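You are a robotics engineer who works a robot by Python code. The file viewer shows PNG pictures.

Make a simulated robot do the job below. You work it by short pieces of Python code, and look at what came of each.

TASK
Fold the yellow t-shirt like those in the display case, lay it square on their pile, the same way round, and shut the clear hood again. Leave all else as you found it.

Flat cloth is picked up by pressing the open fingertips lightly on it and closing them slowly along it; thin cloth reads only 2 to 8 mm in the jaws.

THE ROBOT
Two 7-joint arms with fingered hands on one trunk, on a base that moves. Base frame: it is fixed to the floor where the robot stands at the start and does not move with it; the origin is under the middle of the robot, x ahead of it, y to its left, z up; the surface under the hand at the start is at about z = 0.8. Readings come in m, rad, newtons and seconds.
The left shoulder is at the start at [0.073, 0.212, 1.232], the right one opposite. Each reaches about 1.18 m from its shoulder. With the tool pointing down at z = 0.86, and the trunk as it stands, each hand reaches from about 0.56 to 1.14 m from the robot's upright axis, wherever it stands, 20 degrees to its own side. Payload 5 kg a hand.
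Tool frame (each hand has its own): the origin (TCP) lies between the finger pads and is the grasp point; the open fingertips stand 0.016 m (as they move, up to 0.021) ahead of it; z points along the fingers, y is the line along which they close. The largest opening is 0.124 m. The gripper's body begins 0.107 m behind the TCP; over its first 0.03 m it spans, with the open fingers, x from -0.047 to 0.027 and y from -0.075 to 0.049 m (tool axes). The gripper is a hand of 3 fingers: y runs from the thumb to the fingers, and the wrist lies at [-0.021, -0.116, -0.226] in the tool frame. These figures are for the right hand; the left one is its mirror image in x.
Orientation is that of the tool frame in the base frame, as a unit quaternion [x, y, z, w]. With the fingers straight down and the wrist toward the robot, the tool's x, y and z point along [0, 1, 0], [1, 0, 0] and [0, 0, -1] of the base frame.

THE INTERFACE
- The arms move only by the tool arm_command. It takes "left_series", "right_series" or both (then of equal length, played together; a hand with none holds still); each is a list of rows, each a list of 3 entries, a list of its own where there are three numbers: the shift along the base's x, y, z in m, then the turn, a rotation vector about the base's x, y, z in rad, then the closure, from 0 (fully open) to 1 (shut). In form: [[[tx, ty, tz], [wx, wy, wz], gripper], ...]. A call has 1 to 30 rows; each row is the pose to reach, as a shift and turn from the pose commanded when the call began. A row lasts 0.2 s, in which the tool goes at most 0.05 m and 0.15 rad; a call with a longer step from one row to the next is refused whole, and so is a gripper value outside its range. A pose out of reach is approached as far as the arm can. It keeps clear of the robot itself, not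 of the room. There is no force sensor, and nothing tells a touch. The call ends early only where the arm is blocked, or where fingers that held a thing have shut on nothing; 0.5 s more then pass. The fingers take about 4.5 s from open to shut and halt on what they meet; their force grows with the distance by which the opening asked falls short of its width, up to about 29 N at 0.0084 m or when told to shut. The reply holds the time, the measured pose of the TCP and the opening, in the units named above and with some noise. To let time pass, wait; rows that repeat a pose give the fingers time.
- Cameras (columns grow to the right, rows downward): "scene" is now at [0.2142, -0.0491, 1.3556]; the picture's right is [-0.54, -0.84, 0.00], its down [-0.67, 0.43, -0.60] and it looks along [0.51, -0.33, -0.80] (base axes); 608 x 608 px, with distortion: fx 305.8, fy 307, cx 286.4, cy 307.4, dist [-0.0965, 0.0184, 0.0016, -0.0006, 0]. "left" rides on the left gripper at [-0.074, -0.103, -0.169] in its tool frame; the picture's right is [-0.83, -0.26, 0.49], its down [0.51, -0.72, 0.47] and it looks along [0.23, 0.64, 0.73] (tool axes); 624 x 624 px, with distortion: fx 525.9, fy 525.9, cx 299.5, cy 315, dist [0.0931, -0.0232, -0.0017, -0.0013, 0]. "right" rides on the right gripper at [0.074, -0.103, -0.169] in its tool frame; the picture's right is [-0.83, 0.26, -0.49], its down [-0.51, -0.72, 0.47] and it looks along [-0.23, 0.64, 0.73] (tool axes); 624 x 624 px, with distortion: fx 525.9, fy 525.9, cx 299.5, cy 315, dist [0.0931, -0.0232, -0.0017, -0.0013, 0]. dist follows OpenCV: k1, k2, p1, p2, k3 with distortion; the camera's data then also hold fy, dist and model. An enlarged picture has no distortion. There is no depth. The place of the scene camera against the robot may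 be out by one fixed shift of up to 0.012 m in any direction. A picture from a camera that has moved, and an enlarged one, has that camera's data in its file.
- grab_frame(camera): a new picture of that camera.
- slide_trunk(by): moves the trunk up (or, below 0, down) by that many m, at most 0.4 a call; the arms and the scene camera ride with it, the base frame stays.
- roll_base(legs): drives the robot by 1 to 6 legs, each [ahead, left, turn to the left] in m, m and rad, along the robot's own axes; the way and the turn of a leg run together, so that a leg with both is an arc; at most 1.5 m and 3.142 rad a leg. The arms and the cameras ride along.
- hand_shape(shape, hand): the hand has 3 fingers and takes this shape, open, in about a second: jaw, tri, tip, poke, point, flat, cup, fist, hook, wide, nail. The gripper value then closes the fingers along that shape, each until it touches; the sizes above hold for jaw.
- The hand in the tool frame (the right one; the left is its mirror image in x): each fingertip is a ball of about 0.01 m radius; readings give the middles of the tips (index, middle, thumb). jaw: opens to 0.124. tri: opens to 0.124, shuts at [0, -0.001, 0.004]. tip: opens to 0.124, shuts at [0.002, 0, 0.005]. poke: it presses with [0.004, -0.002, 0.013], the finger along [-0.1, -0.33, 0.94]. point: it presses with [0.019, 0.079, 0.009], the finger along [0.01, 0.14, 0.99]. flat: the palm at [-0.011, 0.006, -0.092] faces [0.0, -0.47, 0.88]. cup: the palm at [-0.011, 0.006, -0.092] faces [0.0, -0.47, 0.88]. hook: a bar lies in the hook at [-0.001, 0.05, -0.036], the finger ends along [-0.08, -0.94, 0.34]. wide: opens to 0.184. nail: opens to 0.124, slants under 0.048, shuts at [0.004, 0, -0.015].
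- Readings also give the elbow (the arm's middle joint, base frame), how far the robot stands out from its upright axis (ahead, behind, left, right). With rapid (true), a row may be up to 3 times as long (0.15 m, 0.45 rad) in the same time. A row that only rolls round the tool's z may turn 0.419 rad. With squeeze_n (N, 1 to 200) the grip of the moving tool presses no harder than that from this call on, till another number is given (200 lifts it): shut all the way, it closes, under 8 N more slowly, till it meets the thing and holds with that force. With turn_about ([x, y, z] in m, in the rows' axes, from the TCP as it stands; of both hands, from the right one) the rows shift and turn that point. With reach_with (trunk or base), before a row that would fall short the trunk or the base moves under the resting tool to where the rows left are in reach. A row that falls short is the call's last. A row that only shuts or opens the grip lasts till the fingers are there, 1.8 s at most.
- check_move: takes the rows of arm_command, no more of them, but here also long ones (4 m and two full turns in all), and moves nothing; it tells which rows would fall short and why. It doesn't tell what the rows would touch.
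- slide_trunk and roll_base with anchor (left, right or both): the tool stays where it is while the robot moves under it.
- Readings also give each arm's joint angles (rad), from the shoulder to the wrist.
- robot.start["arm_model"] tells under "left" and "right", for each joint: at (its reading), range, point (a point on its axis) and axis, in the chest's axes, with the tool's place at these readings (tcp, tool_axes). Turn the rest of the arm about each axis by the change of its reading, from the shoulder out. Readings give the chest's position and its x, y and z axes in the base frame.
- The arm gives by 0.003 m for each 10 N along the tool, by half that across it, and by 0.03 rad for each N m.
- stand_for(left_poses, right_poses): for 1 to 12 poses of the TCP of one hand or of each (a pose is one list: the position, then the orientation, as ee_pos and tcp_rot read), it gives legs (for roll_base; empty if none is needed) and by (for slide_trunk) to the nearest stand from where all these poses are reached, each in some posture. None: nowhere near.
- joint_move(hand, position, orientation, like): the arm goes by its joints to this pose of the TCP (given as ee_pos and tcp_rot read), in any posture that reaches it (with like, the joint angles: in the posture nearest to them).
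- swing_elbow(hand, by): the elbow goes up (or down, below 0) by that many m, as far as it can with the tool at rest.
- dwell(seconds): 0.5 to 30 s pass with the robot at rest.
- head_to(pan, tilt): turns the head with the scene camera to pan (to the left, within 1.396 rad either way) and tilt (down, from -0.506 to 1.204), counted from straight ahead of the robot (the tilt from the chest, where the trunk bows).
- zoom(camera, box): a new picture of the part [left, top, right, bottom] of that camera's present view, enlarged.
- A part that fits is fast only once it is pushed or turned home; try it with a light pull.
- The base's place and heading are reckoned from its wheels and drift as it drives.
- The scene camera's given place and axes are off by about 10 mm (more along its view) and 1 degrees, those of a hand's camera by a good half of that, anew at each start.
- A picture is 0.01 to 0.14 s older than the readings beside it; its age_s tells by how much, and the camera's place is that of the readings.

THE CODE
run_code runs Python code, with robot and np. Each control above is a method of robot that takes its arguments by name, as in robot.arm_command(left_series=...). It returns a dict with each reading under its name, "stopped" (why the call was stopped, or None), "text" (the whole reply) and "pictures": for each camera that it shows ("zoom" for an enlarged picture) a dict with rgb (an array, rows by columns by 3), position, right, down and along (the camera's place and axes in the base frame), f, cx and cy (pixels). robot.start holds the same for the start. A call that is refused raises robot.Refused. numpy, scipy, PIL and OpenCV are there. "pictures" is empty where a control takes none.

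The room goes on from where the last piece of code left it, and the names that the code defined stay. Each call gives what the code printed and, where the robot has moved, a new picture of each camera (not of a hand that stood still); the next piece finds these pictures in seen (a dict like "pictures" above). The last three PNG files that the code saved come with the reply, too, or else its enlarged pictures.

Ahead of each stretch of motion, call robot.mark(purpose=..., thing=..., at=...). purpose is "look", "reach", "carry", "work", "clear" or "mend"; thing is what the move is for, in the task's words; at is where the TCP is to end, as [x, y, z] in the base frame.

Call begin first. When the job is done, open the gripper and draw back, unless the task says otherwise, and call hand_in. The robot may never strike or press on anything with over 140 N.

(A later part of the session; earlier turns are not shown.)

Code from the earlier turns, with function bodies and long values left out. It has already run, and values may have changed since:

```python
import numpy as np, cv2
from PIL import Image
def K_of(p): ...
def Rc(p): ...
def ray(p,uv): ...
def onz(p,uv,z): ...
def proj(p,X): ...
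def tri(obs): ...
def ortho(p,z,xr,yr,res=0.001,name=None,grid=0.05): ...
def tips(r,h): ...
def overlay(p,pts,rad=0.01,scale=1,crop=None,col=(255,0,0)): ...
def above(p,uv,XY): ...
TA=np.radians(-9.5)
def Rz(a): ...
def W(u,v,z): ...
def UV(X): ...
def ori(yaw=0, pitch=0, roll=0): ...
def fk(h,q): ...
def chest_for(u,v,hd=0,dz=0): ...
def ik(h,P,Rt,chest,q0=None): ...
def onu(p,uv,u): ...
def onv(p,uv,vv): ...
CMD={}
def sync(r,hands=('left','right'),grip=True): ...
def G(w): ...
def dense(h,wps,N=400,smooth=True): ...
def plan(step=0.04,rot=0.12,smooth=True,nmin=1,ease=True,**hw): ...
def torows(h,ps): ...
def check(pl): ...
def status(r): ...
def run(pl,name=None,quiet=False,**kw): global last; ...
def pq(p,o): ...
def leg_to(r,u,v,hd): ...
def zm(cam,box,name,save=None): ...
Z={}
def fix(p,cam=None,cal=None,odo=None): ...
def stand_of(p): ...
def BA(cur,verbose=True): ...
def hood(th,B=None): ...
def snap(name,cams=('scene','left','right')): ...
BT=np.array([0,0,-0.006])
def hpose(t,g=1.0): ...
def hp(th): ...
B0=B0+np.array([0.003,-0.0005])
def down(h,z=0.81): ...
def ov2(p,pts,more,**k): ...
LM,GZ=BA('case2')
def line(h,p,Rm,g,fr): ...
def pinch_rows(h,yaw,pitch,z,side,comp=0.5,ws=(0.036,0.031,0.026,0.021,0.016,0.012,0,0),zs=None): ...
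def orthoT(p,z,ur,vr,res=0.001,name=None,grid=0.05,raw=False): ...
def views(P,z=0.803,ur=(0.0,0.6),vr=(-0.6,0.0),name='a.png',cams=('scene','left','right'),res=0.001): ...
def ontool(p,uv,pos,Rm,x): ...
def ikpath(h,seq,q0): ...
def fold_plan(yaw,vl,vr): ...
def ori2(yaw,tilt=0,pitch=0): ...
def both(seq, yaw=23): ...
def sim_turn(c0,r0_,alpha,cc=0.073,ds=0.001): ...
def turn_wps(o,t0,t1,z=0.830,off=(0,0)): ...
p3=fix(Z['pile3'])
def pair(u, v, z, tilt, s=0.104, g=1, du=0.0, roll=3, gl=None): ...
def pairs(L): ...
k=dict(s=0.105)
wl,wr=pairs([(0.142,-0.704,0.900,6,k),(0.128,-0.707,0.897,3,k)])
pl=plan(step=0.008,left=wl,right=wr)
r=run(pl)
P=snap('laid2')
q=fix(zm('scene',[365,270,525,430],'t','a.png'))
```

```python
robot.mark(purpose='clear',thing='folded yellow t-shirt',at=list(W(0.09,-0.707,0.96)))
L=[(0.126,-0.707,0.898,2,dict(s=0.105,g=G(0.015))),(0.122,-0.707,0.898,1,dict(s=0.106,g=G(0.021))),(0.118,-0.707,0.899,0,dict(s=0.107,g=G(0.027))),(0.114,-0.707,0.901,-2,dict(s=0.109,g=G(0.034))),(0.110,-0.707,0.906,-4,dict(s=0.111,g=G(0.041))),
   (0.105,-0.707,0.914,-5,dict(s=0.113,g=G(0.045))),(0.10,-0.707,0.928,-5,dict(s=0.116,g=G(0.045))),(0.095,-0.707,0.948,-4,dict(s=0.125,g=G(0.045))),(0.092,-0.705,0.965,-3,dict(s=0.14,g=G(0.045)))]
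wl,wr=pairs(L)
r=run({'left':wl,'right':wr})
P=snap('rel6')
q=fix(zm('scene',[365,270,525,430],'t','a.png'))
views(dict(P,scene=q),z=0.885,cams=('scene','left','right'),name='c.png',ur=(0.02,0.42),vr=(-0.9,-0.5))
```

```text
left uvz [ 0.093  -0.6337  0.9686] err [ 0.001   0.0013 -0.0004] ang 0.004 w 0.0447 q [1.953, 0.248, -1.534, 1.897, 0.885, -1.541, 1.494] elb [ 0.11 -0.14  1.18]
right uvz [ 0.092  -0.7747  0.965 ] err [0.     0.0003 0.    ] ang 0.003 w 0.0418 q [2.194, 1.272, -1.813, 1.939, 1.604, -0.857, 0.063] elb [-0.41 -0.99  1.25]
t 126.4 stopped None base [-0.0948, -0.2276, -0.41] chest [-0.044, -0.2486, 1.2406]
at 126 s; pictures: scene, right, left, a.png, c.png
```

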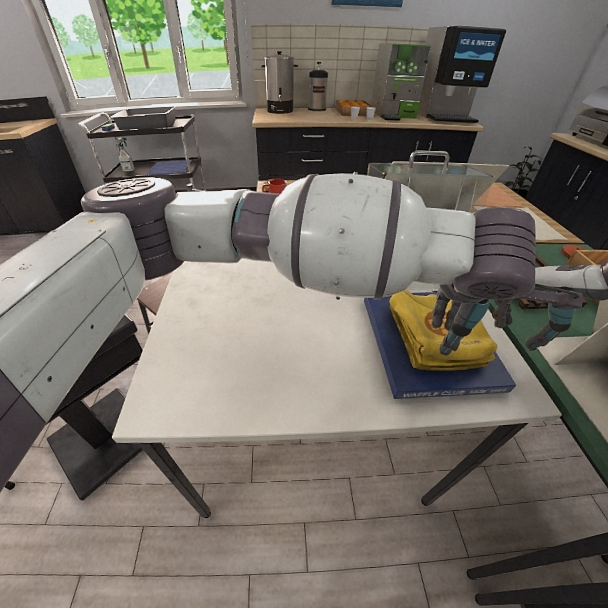

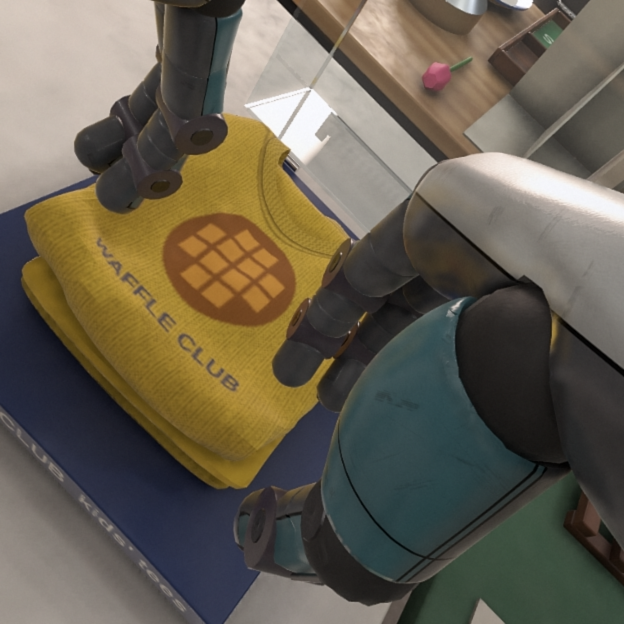

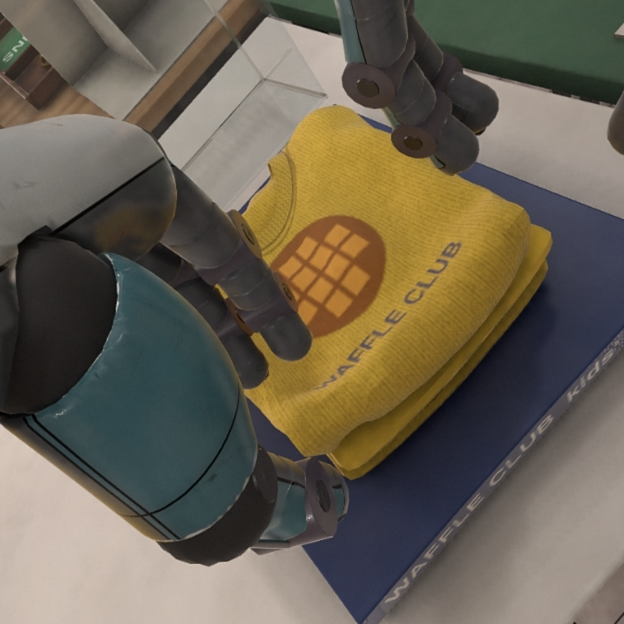

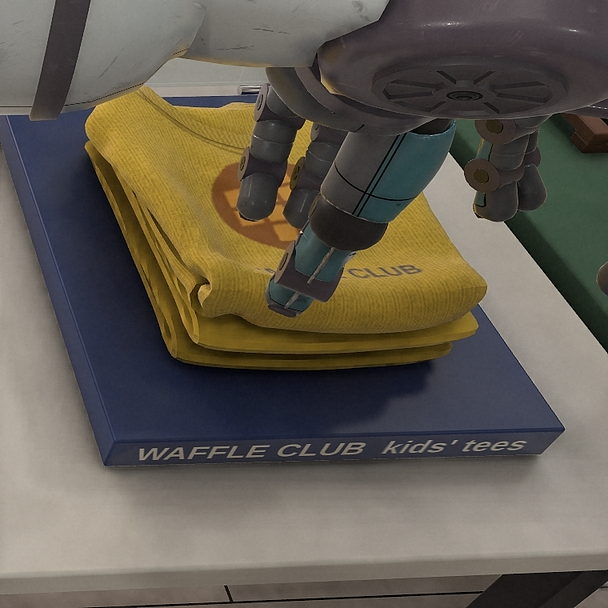

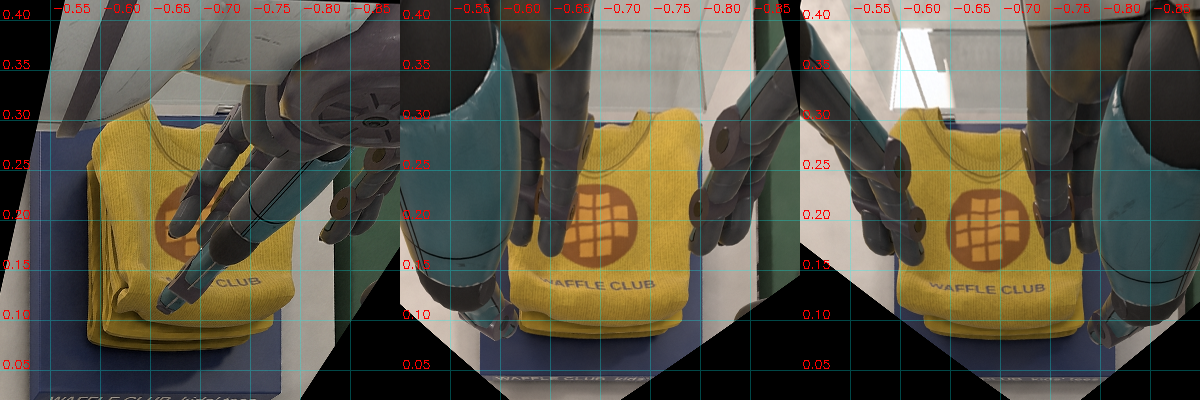

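```python
robot.mark(purpose='reach',thing='handle of the clear hood',at=list(hpose(100)[0]))
wl=[(W(0.10,-0.52,0.985),ori(-23),G(0.07)),(W(0.14,-0.32,1.0),ori(-20),G(0.11)),(W(0.17,-0.20,1.0),ori(-15),0.0)]
wr=[(W(0.13,-0.765,1.04),ori(16,2),G(0.045)),(W(0.22,-0.735,1.15),ori(8,4),G(0.046)),(W(0.31,-0.712,1.195),ori(3,4),G(0.046))]
pl=plan(step=0.04,left=wl,right=wr); c=check(pl)
if 'every row is in reach' in c['text']:
    r=run(pl)
    P=snap('chk')
    q=fix(zm('scene',[375,265,510,400],'chk1','a.png'))
    Image.fromarray(np.hstack([orthoT(p3,0.868,(0.04,0.38),(-0.86,-0.54),0.0006),orthoT(q,0.89,(0.04,0.38),(-0.86,-0.54),0.0006)])).save('b.png')
```

```text
13 rows; every row is in reach
left fingertips at the last pose, as now bent (base frame): [[0.596, -0.263, 0.995], [0.605, -0.241, 0.995], [0.539, -0.229, 0.996]]
right fingertips at the last pose, as now bent (base frame): [[0.655, -0.766, 1.192], [0.652, -0.79, 1.192], [0.59, -0.767, 1.189]]
left uvz [ 0.1702 -0.199   1.0004] err [0.0002 0.001  0.0004] ang 0.005 w 0.1123 q [1.958, 1.23, -1.482, 2.328, 0.962, -1.295, 1.155] elb [-0.07  0.27  1.22]
right uvz [ 0.3099 -0.7114  1.1955] err [-0.0001  0.0006  0.0005] ang 0.008 w 0.0442 q [2.384, 0.819, -1.677, 1.543, 1.475, -1.073, 0.497] elb [-0.22 -0.91  1.34]
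t 129.5 stopped None base [-0.0948, -0.2276, -0.41] chest [-0.0446, -0.2481, 1.242]
at 130 s; pictures: scene, right, left, a.png, b.png
```

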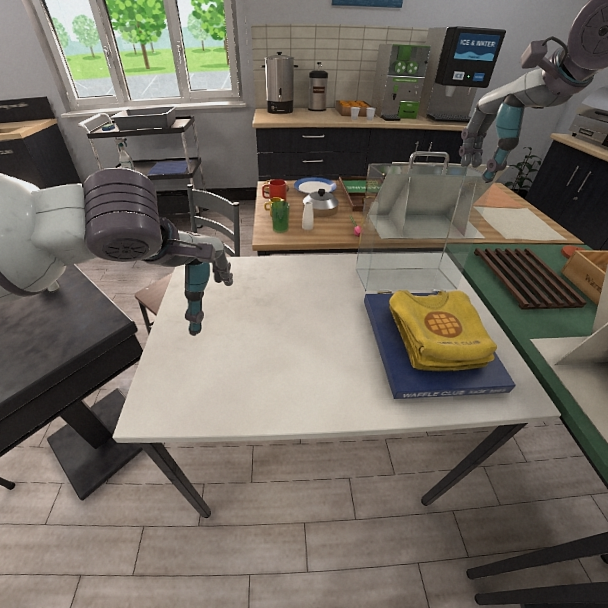

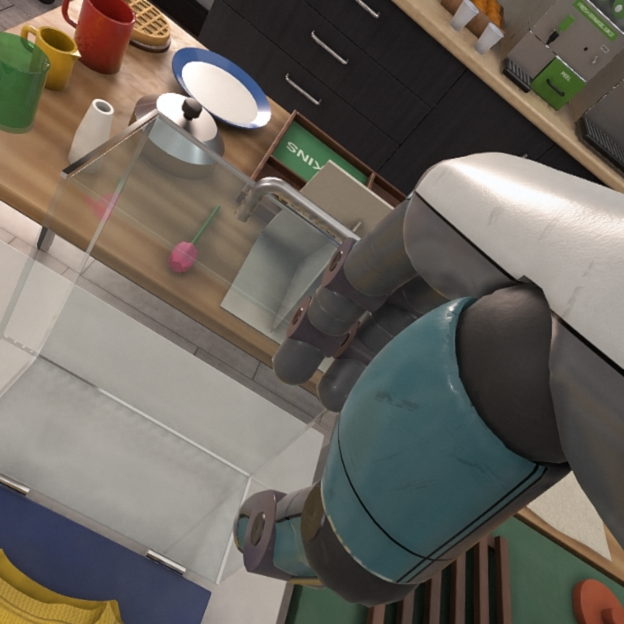

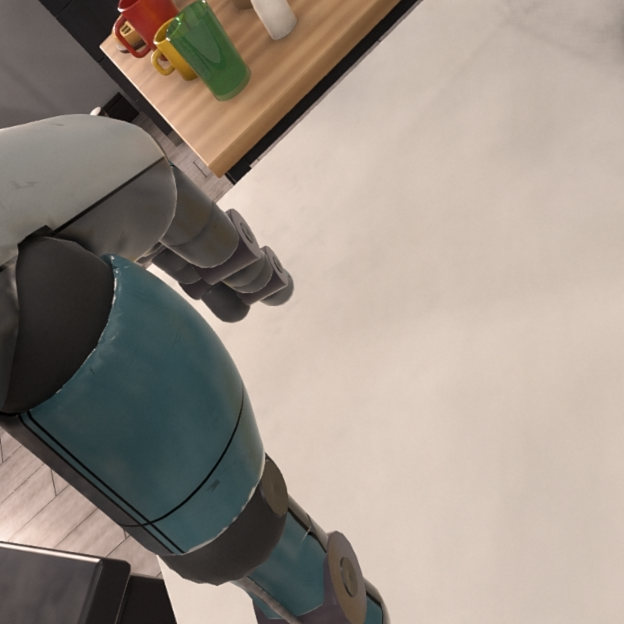

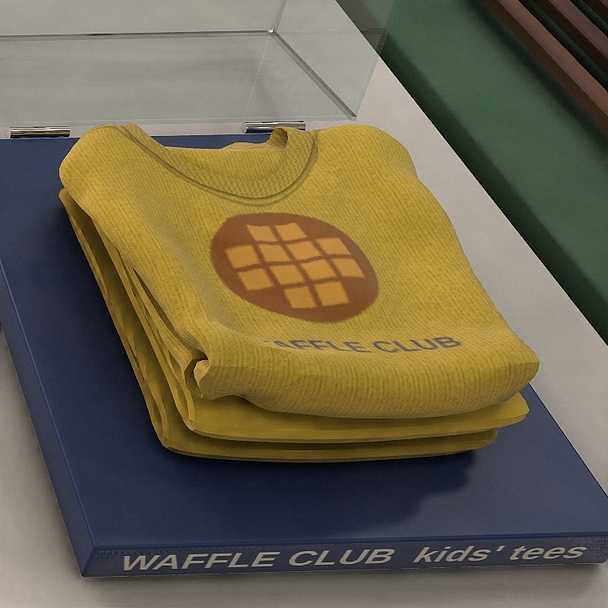

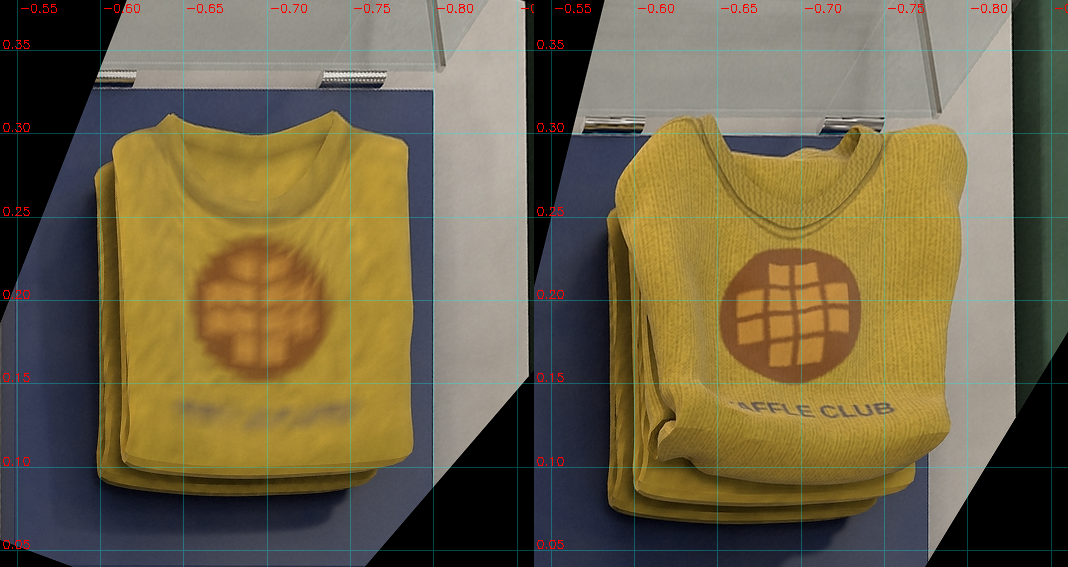

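```python
rl=fix(Z['rel6_left']); rr=fix(Z['rel6_right']); sc=fix(Z['chk1']); cr=P['right']
for n,ob in [('print ctr',[(sc,(296,268)),(rr,(231,265))]),
 ('collar R tip',[(sc,(275,128)),(rl,(267,163))]),
 ('W',[(rr,(97,240)),(rl,(320,385))]),('B',[(sc,(458,341)),(rr,(236,389)),(rl,(459,247))]),
 ('C',[(sc,(381,349)),(rr,(184,341)),(rl,(417,290))]),
 ('neck front',[(sc,(255,203)),(rr,(281,238)),(rl,(279,242))]),
 ('near R corner',[(sc,(538,365)),(rr,(252,452)),(rl,(528,213))]),
 ('near L corner',[(sc,(205,395)),(rr,(26,214)),(rl,(310,456))])]:
    X,e=tri(ob); print(n,UV(X),np.round(e,4))
a=zm('scene',[380,280,440,340],'cL','a.png'); b=zm('scene',[435,275,505,345],'cR','b.png'); zm('right',[0,470,154,624],'cF','c.png');
```

```text
print ctr [ 0.1809 -0.6887  0.8981] [0. 0.]
collar R tip [ 0.3145 -0.7383  0.8807] [0.0004 0.0004]
W [ 0.1177 -0.6457  0.9197] [0.0018 0.0018]
B [ 0.1237 -0.7449  0.9023] [0.0016 0.0009 0.0011]
C [ 0.1245 -0.7103  0.8992] [0.0029 0.0034 0.0056]
neck front [ 0.2362 -0.6921  0.8909] [0.0015 0.0022 0.0015]
near R corner [ 0.1043 -0.7729  0.9068] [0.0021 0.0015 0.0021]
near L corner [ 0.1062 -0.612   0.8992] [0.0056 0.0042 0.0041]
at 130 s; pictures: a.png, b.png, c.png
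```

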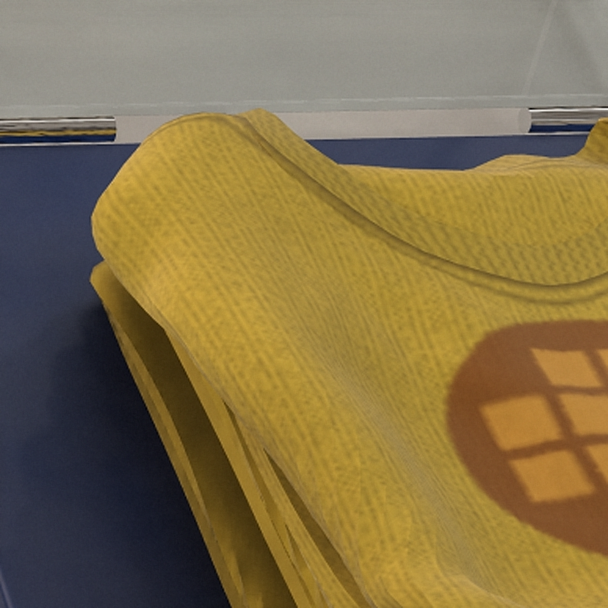

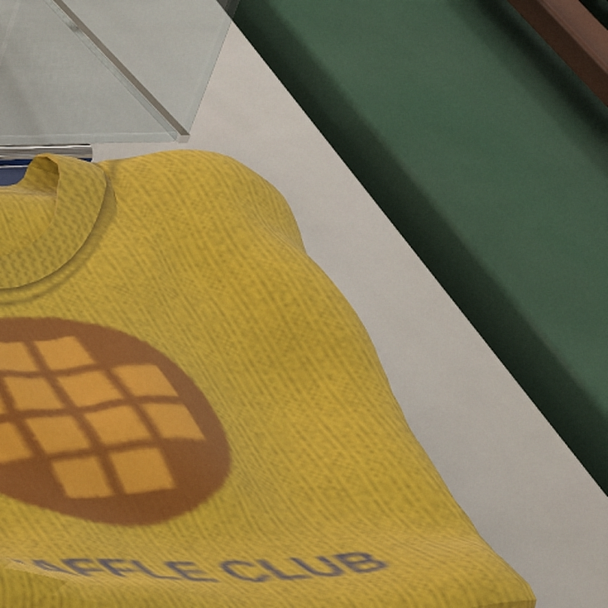

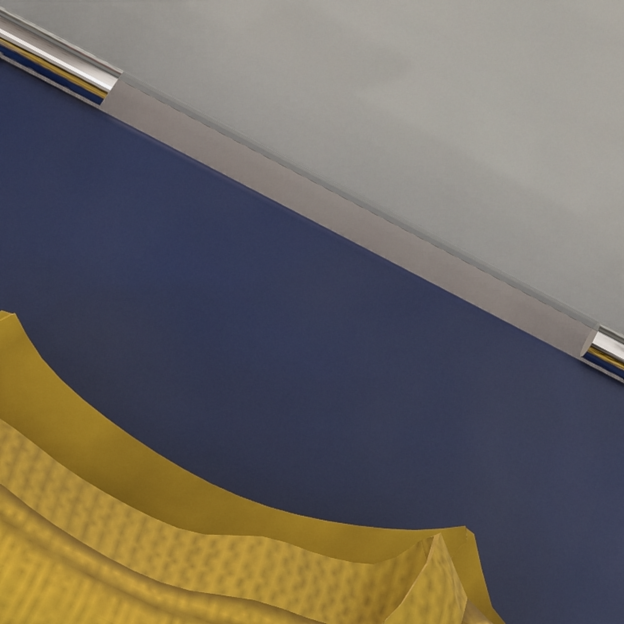

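```python
from scipy.ndimage import gaussian_filter
def hmap(pa,pb,ur=(0.07,0.34),vr=(-0.83,-0.57),zs=np.arange(0.85,0.94,0.002),res=0.001,sg=6):
    sc_=[]
    for z_ in zs:
        A=orthoT(pa,z_,ur,vr,res,raw=True).astype(float); B=orthoT(pb,z_,ur,vr,res,raw=True).astype(float)
        A=np.log(A[...,:2].sum(2)+10);B=np.log(B[...,:2].sum(2)+10)
        A=gaussian_filter(A,0.6)-gaussian_filter(A,3);B=gaussian_filter(B,0.6)-gaussian_filter(B,3)
        sc_.append(gaussian_filter(A*B,sg)/np.sqrt(gaussian_filter(A*A,sg)*gaussian_filter(B*B,sg)+1e-12))
    sc_=np.array(sc_); return zs[sc_.argmax(0)],sc_.max(0)
for nm,(pa,pb) in dict(lr=(rl,rr),sr=(sc,rr),sl=(sc,rl)).items():
    H,C=hmap(pa,pb); print(nm)
    print('      '+' '.join('%5.2f'%(-0.57-j*0.001) for j in range(20,250,20)))
    for i in range(20,260,20): print('%.2f  '%(0.34-i*0.001)+' '.join(('%5d'%round((H[i,j]-0.87)*1000) if C[i,j]>0.5 else '    .') for j in range(20,250,20)))
Image.fromarray(np.hstack([orthoT(p,0.895,(0.06,0.36),(-0.84,-0.56),0.0007) for p in (rl,rr,sc)])).save('a.png')
```

```text
lr
      -0.59 -0.61 -0.63 -0.65 -0.67 -0.69 -0.71 -0.73 -0.75 -0.77 -0.79 -0.81
0.32      .     .     .     .     .     .     .     .     .     .     .     .
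0.30      .     .     .     .     .     .    28     .     .     .     .     .
0.28      .     .     .     .     .     .    42     .     .     .     .     .
0.26      .     .     .     .     .     .    52     .     .     .     .     .
0.24      .     .     .     .     .     .    60     .     .     .    36     .
0.22      .     .     .     .     .     .     .     .     .     .    38     .
0.20      .     .   -12     .     .     .    52     .     .     .     .     .
0.18      .     .    34     .     .     .     .    36     .     .     .     .
0.16      .     .     .     .     .     .    14    30     .     .     .     .
0.14      .    40     .     .     .     .     .     .     .    34     .     .
0.12      .     .     .     .     .     .     .     .     .    32     .     .
0.10      .     .    -2     .     .     .     .     .     .     .     .     .
sr
      -0.59 -0.61 -0.63 -0.65 -0.67 -0.69 -0.71 -0.73 -0.75 -0.77 -0.79 -0.81
0.32      .     .     .     .     .    62     .    68     .     .     .     .
0.30      .     .     .     .     .     .     .     .     .     .     .     .
0.28      .     .     .     .     .     .     .    66     .     .     .     .
0.26      .     .     .     .     .     .     .     .     .     .    22     .
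0.24      .     .     .    32    34     .     .     .     .     .     .     .
0.22      .     .     .    24     .     .     .     .     .     .    26     .
0.20      .     .     .    22     .     .     .     .     .     .     .     .
0.18     12     .     .    24     .     .     .     .     .     .     .     .
0.16      6     .     .    26     .     .     .    26     .     .     .     .
0.14      8    32     .     .    32     .     .     .     .     .    24     .
0.12      .     .     .     .    42     .     .     .     .     .     .     .
0.10      .     .     .   -20    18   -20   -20   -20   -18     .     .     .
sl
      -0.59 -0.61 -0.63 -0.65 -0.67 -0.69 -0.71 -0.73 -0.75 -0.77 -0.79 -0.81
0.32      .     .     .     .     .     .     .   -12     .     .     .     .
0.30      .     .     .     .     .     .    10     2     .     .     .     .
0.28      .     .     .     .     .     .     .     .    22     .     .     .
0.26      .     .     .     .     .     .    20    22    22    26     .     .
0.24      .     .     .     .     .    22    20    22    20     .     .    14
0.22      .     .     .     .     .    22    22    22    20    68     .     .
0.20      .     .     .     .     .    24    24    22    18     .     .     .
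0.18    -12   -12    36     .    16    24    26    22    18     .     .     .
0.16      .     8     .     .    24    24    24    22     .     .     .     .
0.14      6     6     .     .    28    26    26    24    26     .     .     .
0.12      .     .     .     .    30    28    26    26    26     .    -6     .
0.10      .     .     2     6    10    10    12    12    18     4     .     .
at 130 s; pictures: a.png
```

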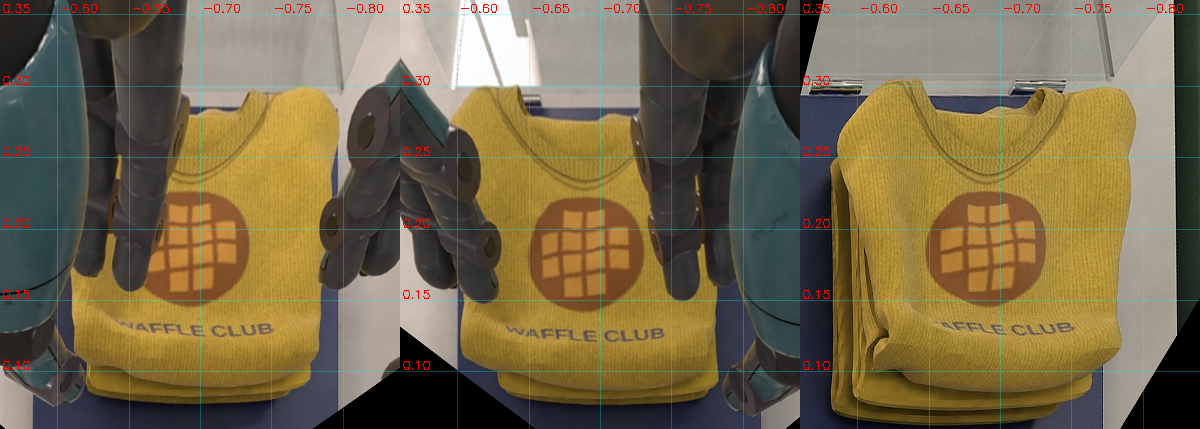

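```python
a=fix(zm('scene',[400,325,460,385],'cN','a.png'))
Image.fromarray(cv2.resize(rr['rgb'][170:400,0:230],None,fx=3,fy=3,interpolation=cv2.INTER_CUBIC)).save('b.png')
Image.fromarray(cv2.resize(rl['rgb'][290:500,220:430],None,fx=3,fy=3,interpolation=cv2.INTER_CUBIC)).save('c.png')
```

```text
at 130 s; pictures: a.png, b.png, c.png
```

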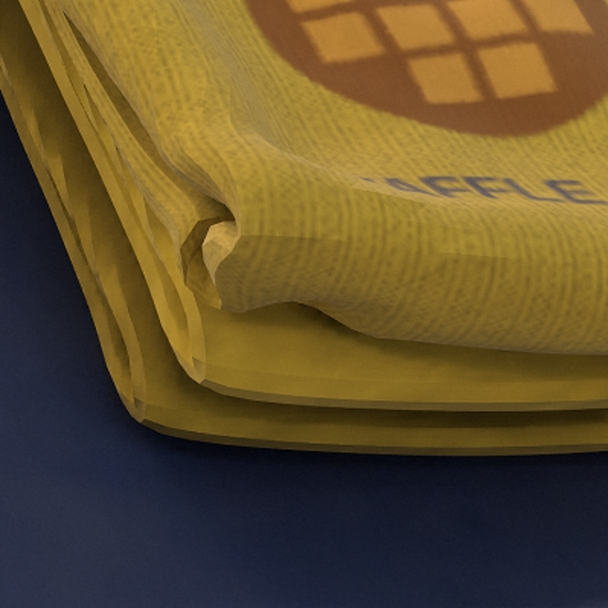

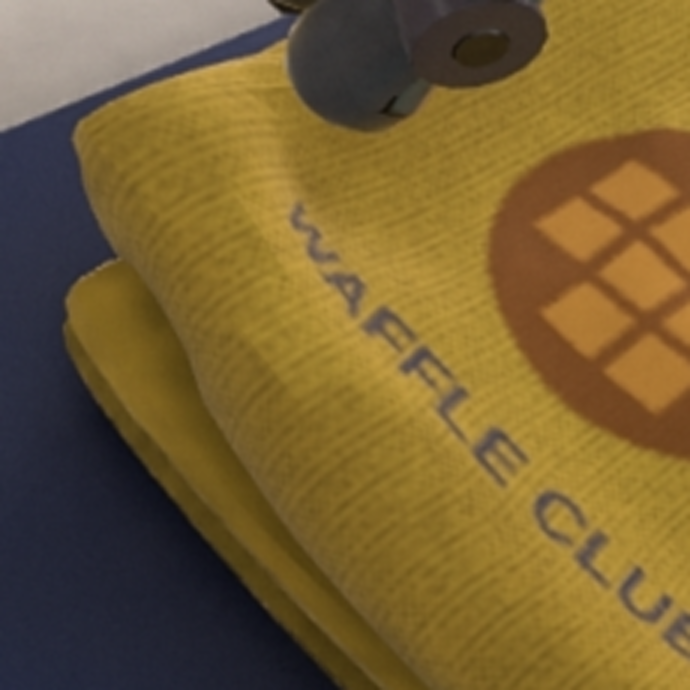

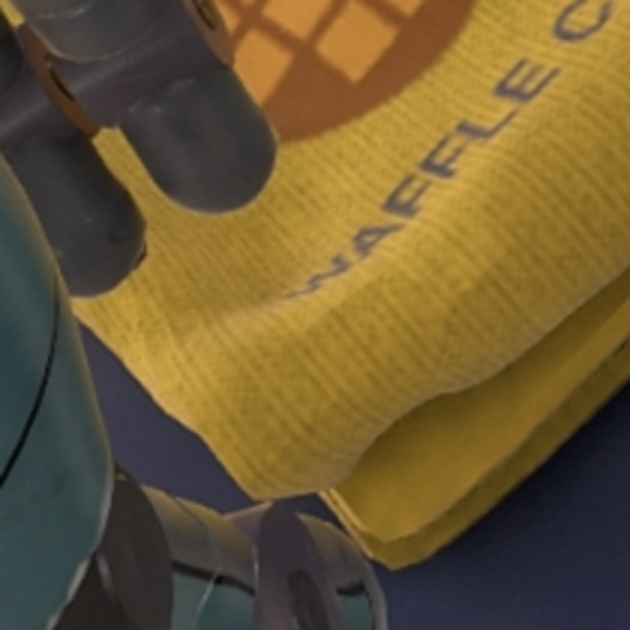

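```python
robot.mark(purpose='work',thing='press the fold of the t-shirt flat',at=list(W(0.092,-0.636,0.902)))
wl=[(W(0.13,-0.42,0.99),ori(-14),G(0.075)),(W(0.103,-0.60,0.965),ori(-12),G(0.045)),(W(0.100,-0.636,0.935),ori(-10),G(0.042))]
pl=plan(step=0.042,left=wl)
for u_,z_ in [(0.099,0.925),(0.097,0.916),(0.094,0.908),(0.092,0.903),(0.091,0.901)]: pl['left'].append((W(u_,-0.636,z_),ori(-10),G(0.042)))
c=check(pl)
if 'every row is in reach' in c['text']:
    r=run(pl); print(r['left_fingertips'])
    P=snap('pat')
    zm('scene',[385,295,505,415],'t','a.png')
```

```text
17 rows; every row is in reach
left fingertips at the last pose, as now bent (base frame): [[0.479, -0.689, 0.895], [0.491, -0.669, 0.896], [0.351, -0.635, 0.899]]
left uvz [ 0.0913 -0.6351  0.9024] err [0.0003 0.0009 0.0014] ang 0.004 w 0.0418 q [1.881, 0.182, -1.623, 1.861, 0.744, -1.658, 1.738] elb [ 0.1  -0.17  1.15]
right uvz [ 0.3092 -0.7109  1.1955] err [-0.0008  0.0011  0.0005] ang 0.005 w 0.0442 q [2.398, 0.819, -1.695, 1.546, 1.48, -1.061, 0.501] elb [-0.22 -0.91  1.35]
t 133.9 stopped None base [-0.0948, -0.2276, -0.41] chest [-0.0449, -0.2481, 1.2412]
[[-0.0081, 0.0303, 0.0049], [0.0157, 0.0313, 0.005], [0.0, -0.0324, 0.0044]]
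at 134 s; pictures: scene, left, a.png
```

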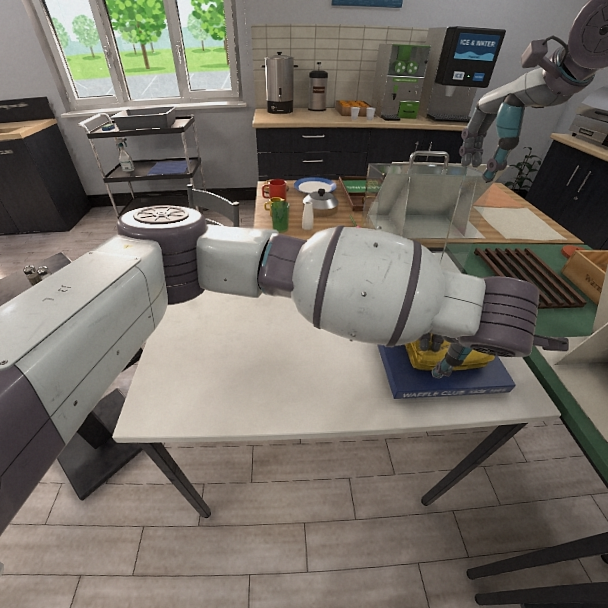

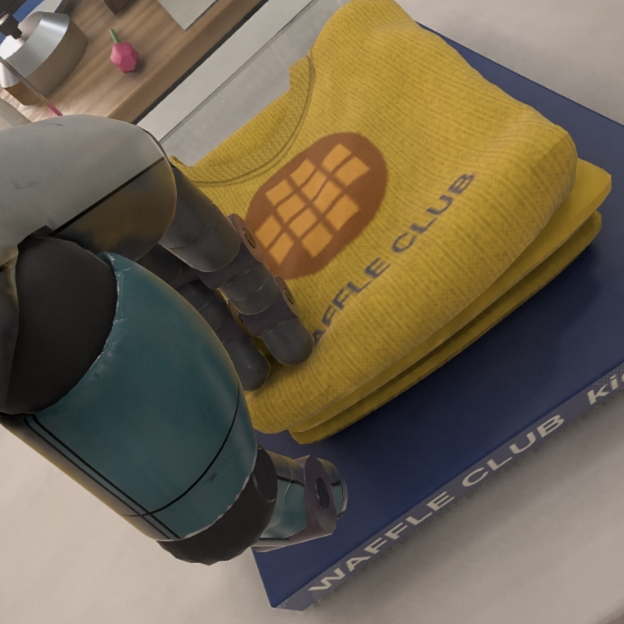

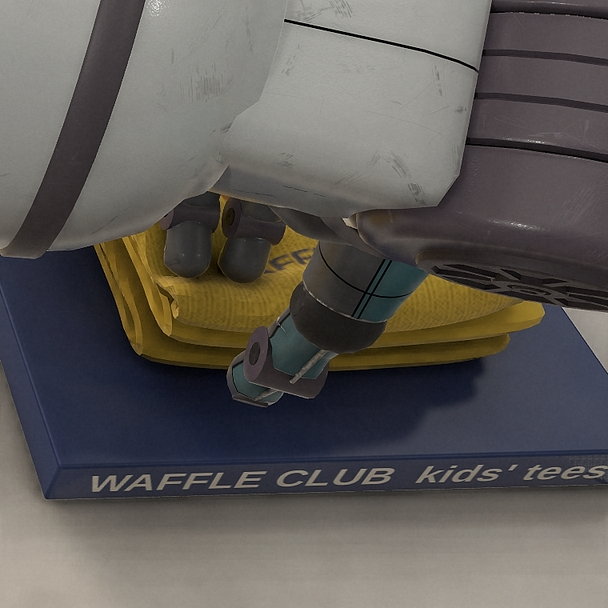

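```python
pH,RH,_=hpose(100); pre=pH-RH[:,2]*0.042
robot.mark(purpose='reach',thing='handle of the clear hood',at=list(pH))
wl=[(W(0.091,-0.634,0.935),ori(-10),G(0.044)),(W(0.10,-0.55,0.975),ori(-12),G(0.06)),(W(0.14,-0.35,0.995),ori(-14),G(0.10)),(W(0.17,-0.20,1.0),ori(-15),0.0)]
a0=CMD['right'][0]
wr=[(a0+(pre-a0)*0.05+[0,0,0.004],ori(3,4),G(0.046)),(a0+(pre-a0)*0.4+[0,0,0.012],ori(2,4),G(0.046)),(a0+(pre-a0)*0.85+[0,0,0.01],RH,G(0.046)),(pre,RH,G(0.046))]
pl=plan(step=0.04,left=wl,right=wr); c=check(pl); print(UV(pre))
if 'every row is in reach' in c['text']:
    r=run(pl)
    P=snap('hpre')
    q=fix(zm('scene',[375,265,510,400],'chk2','a.png'))
    bar=[hood(100)+Rz(TA)@np.array([0,dv,0]) for dv in np.arange(-0.03,0.04,0.01)]
    Image.fromarray(overlay(P['right'],bar,0.0045)).save('c.png')
    Image.fromarray(np.hstack([orthoT(p3,0.868,(0.04,0.38),(-0.86,-0.54),0.0006),orthoT(q,0.89,(0.04,0.38),(-0.86,-0.54),0.0006)])).save('b.png')
```

```text
14 rows; every row is in reach
left fingertips at the last pose, as now bent (base frame): [[0.594, -0.263, 0.995], [0.603, -0.242, 0.995], [0.54, -0.229, 0.996]]
right fingertips at the last pose, as now bent (base frame): [[0.838, -0.784, 1.192], [0.833, -0.807, 1.192], [0.772, -0.781, 1.188]]
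[ 0.4921 -0.697   1.1945]
left uvz [ 0.1702 -0.1991  1.0001] err [0.0002 0.0009 0.0001] ang 0.004 w 0.106 q [1.962, 1.225, -1.489, 2.327, 0.958, -1.3, 1.159] elb [-0.07  0.27  1.22]
right uvz [ 0.4917 -0.6964  1.1952] err [-0.0004  0.0006  0.0007] ang 0.004 w 0.0442 q [2.292, 0.387, -1.653, 0.822, 1.574, -1.03, 0.227] elb [-0.07 -0.77  1.34]
t 137.4 stopped None base [-0.0949, -0.2276, -0.41] chest [-0.0451, -0.2481, 1.243]
at 138 s; pictures: scene, right, left, a.png, c.png, b.png
```

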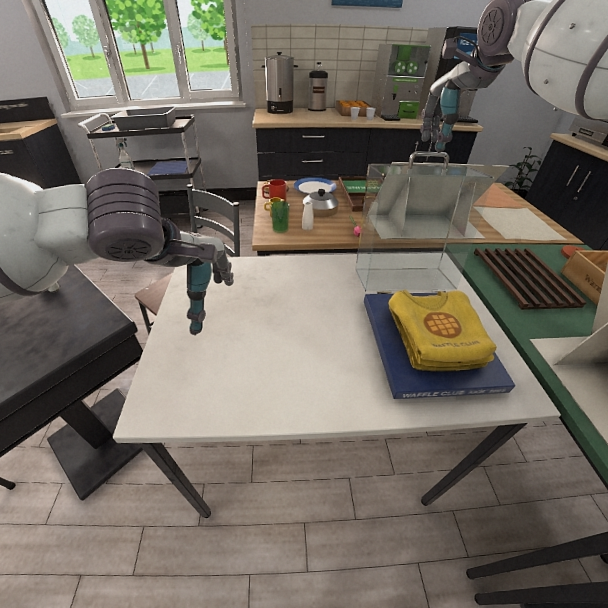

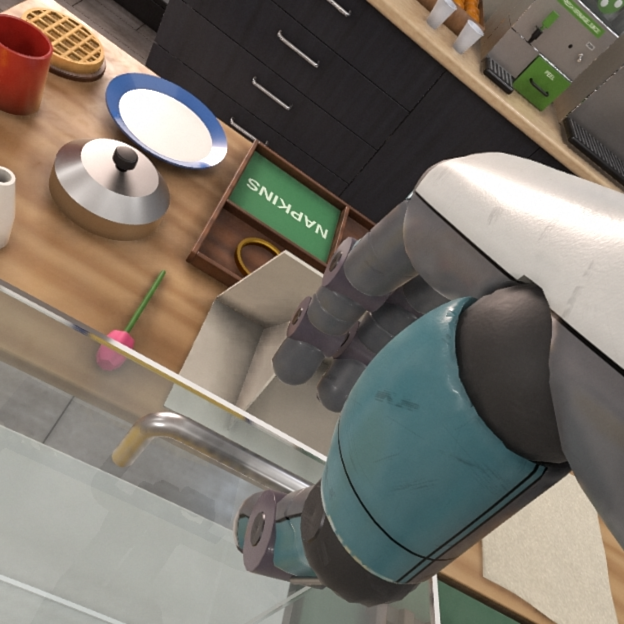

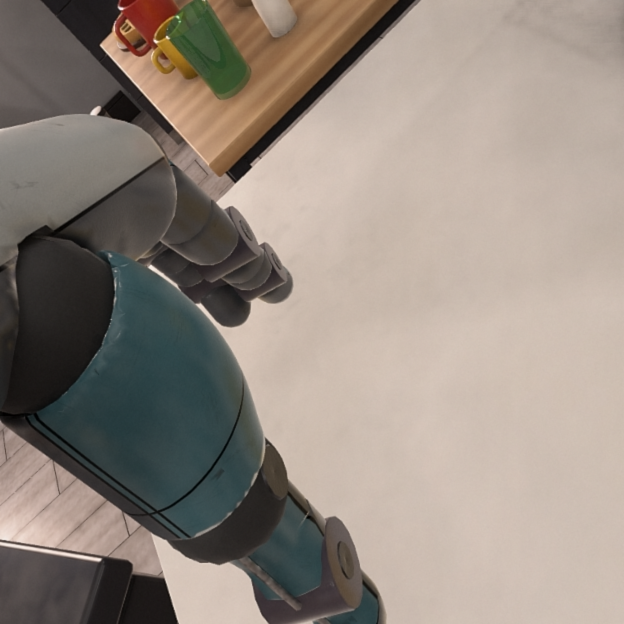

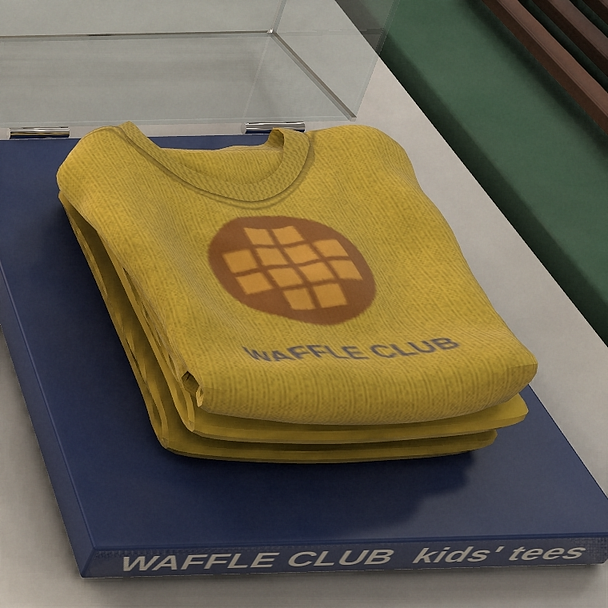

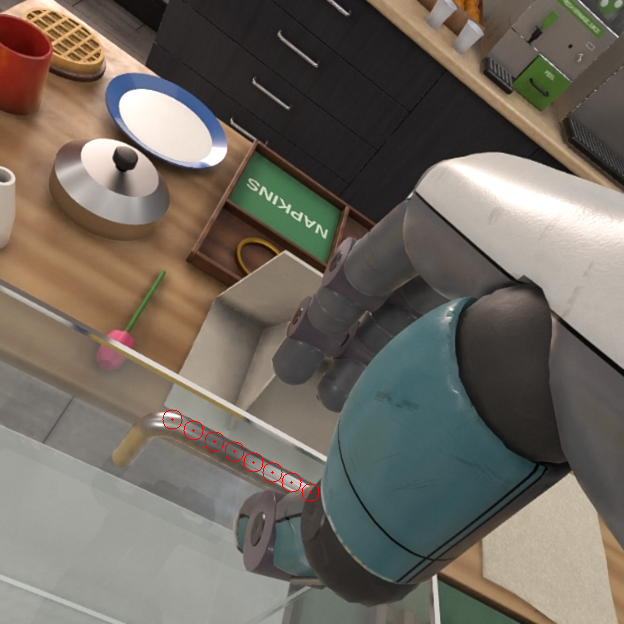

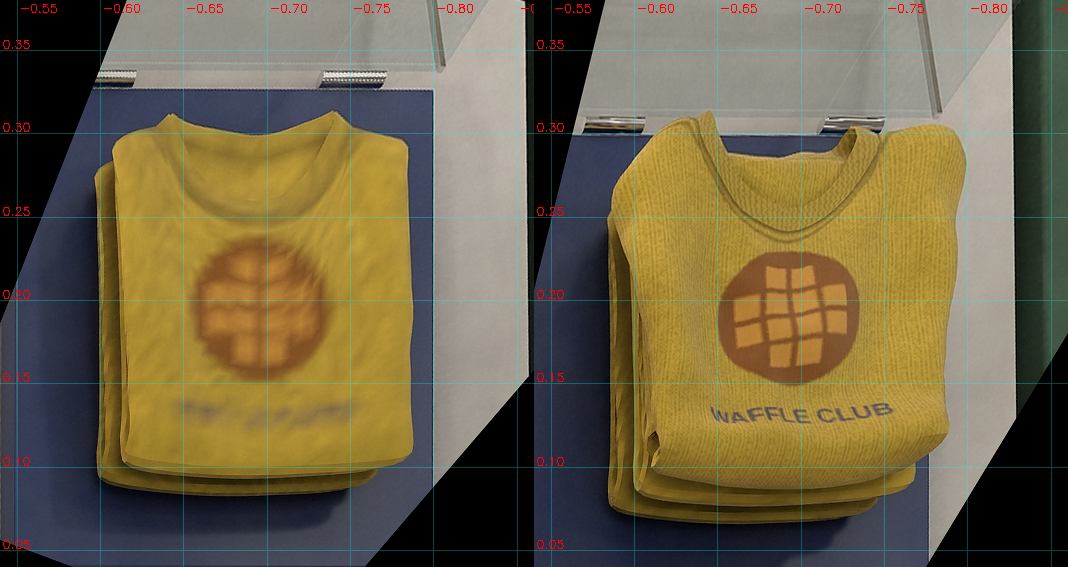

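```python
B_open=B0.copy(); B_shut=B0-np.array([0.003,-0.0005])
def hpose2(t,g=1.0):
    f=min(1,max(0,t)/84); Rm=ori(0,hp(t)); return (hood(t,B_shut+(B_open-B_shut)*f)-Rm@BT,Rm,g)
robot.mark(purpose='reach',thing='handle of the clear hood',at=list(hpose2(100)[0]))
p,Rm,_=hpose2(99.8)
pl={'right':line('right',p,Rm,G(0.04),[0.35,0.7,0.92,1.0])+[(p,Rm,1.0)]*2}
r=run(pl,squeeze_n=16); print(r['right_fingertips'])
P=snap('hg',('scene','right'))
```

```text
left uvz [ 0.1698 -0.1996  1.0006] err [-0.0002  0.0004  0.0006] ang 0.007 w 0.122 q [1.962, 1.223, -1.489, 2.327, 0.956, -1.304, 1.161] elb [-0.07  0.27  1.22]
right uvz [ 0.4913 -0.6965  1.1512] err [-0.0026  0.0005 -0.0019] ang 0.008 w 0.002 q [2.243, 0.41, -1.653, 0.871, 1.532, -0.988, 0.264] elb [-0.07 -0.78  1.32]
t 140.8 stopped None base [-0.0949, -0.2276, -0.41] chest [-0.0455, -0.2483, 1.243]
[[0.0089, 0.0043, 0.002], [-0.0163, 0.0059, 0.0026], [0.0005, -0.009, 0.0027]]
at 141 s; pictures: scene, right
```

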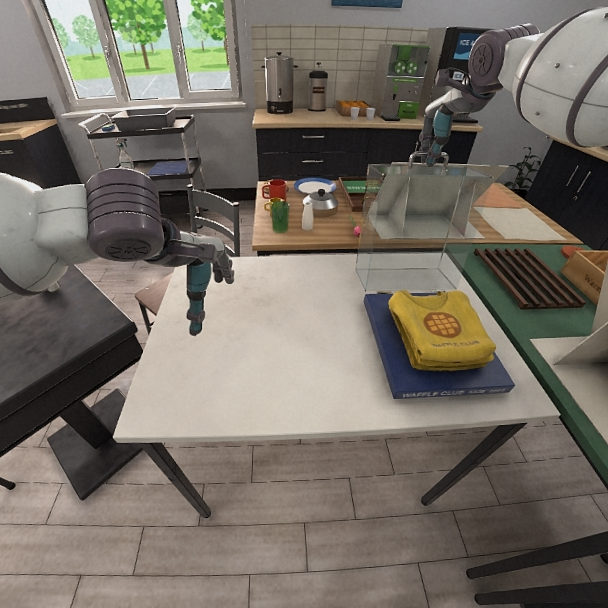

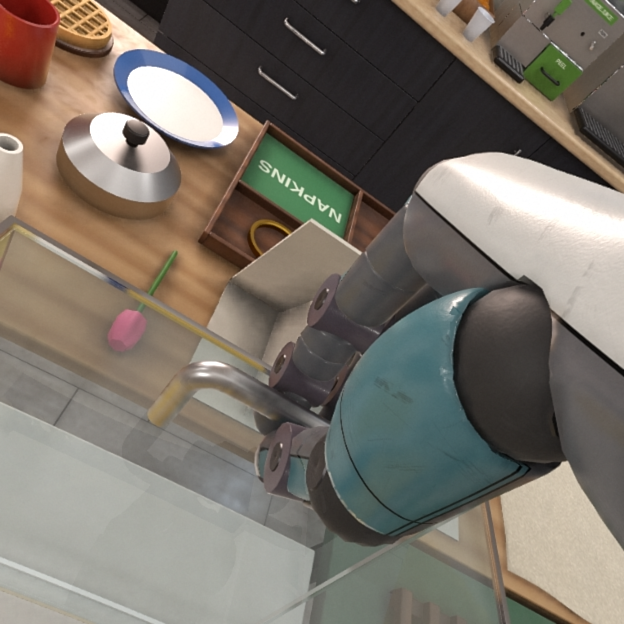

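```python
robot.mark(purpose='work',thing='shut the clear hood',at=list(hpose2(0)[0]))
pl={'right':[hpose2(t) for t in [98,95,90,84,78,72,66,60,54,48,42,36,30,24,18,13,9,6,3.5,1.8,0.7,0.0]]}
c=check(pl)
if 'every row is in reach' in c['text']:
    r=run(pl); print(r['right_fingertips'])
    P=snap('shut',('scene','right'))
    zm('scene',[355,260,535,440],'t','a.png')
```

```text
22 rows; every row is in reach
right fingertips at the last pose, as now bent (base frame): [[0.35, -0.701, 0.905], [0.346, -0.726, 0.906], [0.343, -0.708, 0.892]]
left uvz [ 0.1709 -0.199   0.9997] err [ 0.0009  0.001  -0.0003] ang 0.004 w 0.122 q [1.953, 1.223, -1.475, 2.328, 0.958, -1.309, 1.157] elb [-0.07  0.27  1.22]
right uvz [ 0.0264 -0.6936  0.9061] err [0.0009 0.0034 0.0049] ang 0.007 w 0.0 q [1.45, 1.34, -1.876, 2.248, -1.342, -1.173, 2.325] elb [-0.47 -0.99  1.14]
t 145.7 stopped None base [-0.0948, -0.2276, -0.41] chest [-0.0438, -0.2479, 1.2417]
[[0.009, 0.0062, 0.0039], [-0.0165, 0.0029, 0.002], [0.0011, -0.0072, 0.0037]]
at 146 s; pictures: scene, right, a.png
```

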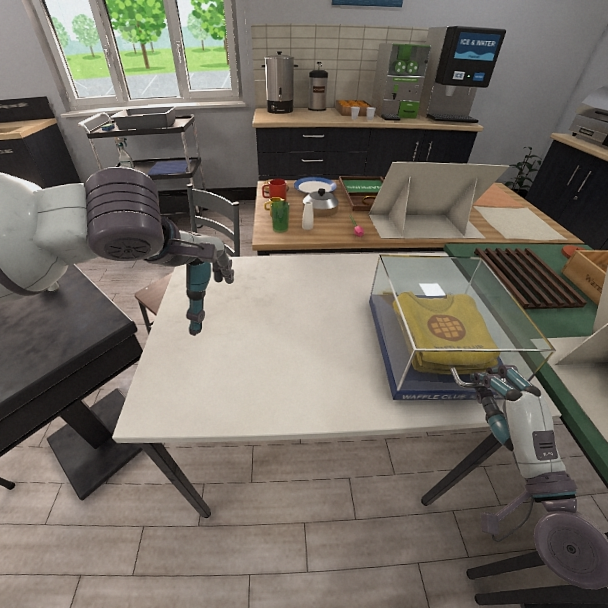

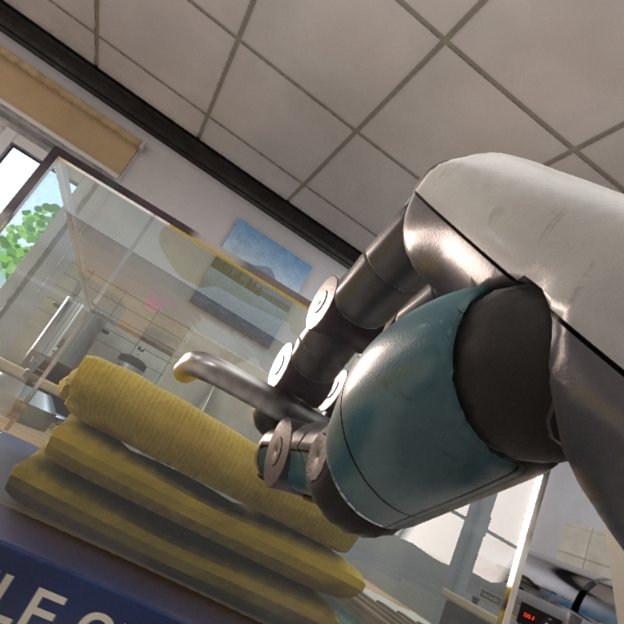

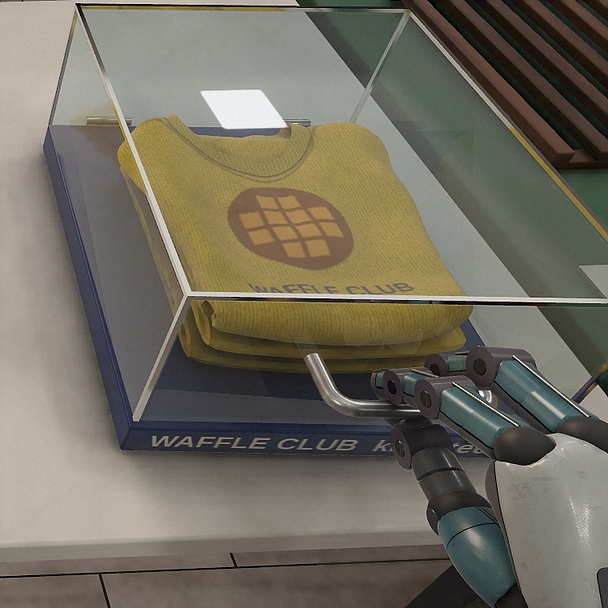

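```python
P=snap('shut2',('scene','right'))
q=fix(zm('scene',[375,335,440,400],'gapL')); q2=fix(zm('scene',[495,325,575,405],'gapR'))
pts=[LM[k] for k in ('hFL','hFR','hBL','hBR','attL','attR','bFL','bFR')]
Image.fromarray(np.hstack([overlay(q,pts,0.002),overlay(q2,pts,0.002)])).save('a.png')
g0=fix(Z['grip_right'])
Image.fromarray(np.hstack([overlay(g0,pts,0.002),overlay(P['right'],pts,0.002)])).save('b.png')
print(onu(g0,(50,155),0.057),onu(P['right'],(54,148),0.057))
zm('right',[0,380,240,620],'t','c.png');
```

```text
[ 0.057  -0.5632  0.954 ] [ 0.057  -0.5595  0.9642]
at 146 s; pictures: a.png, b.png, c.png
```

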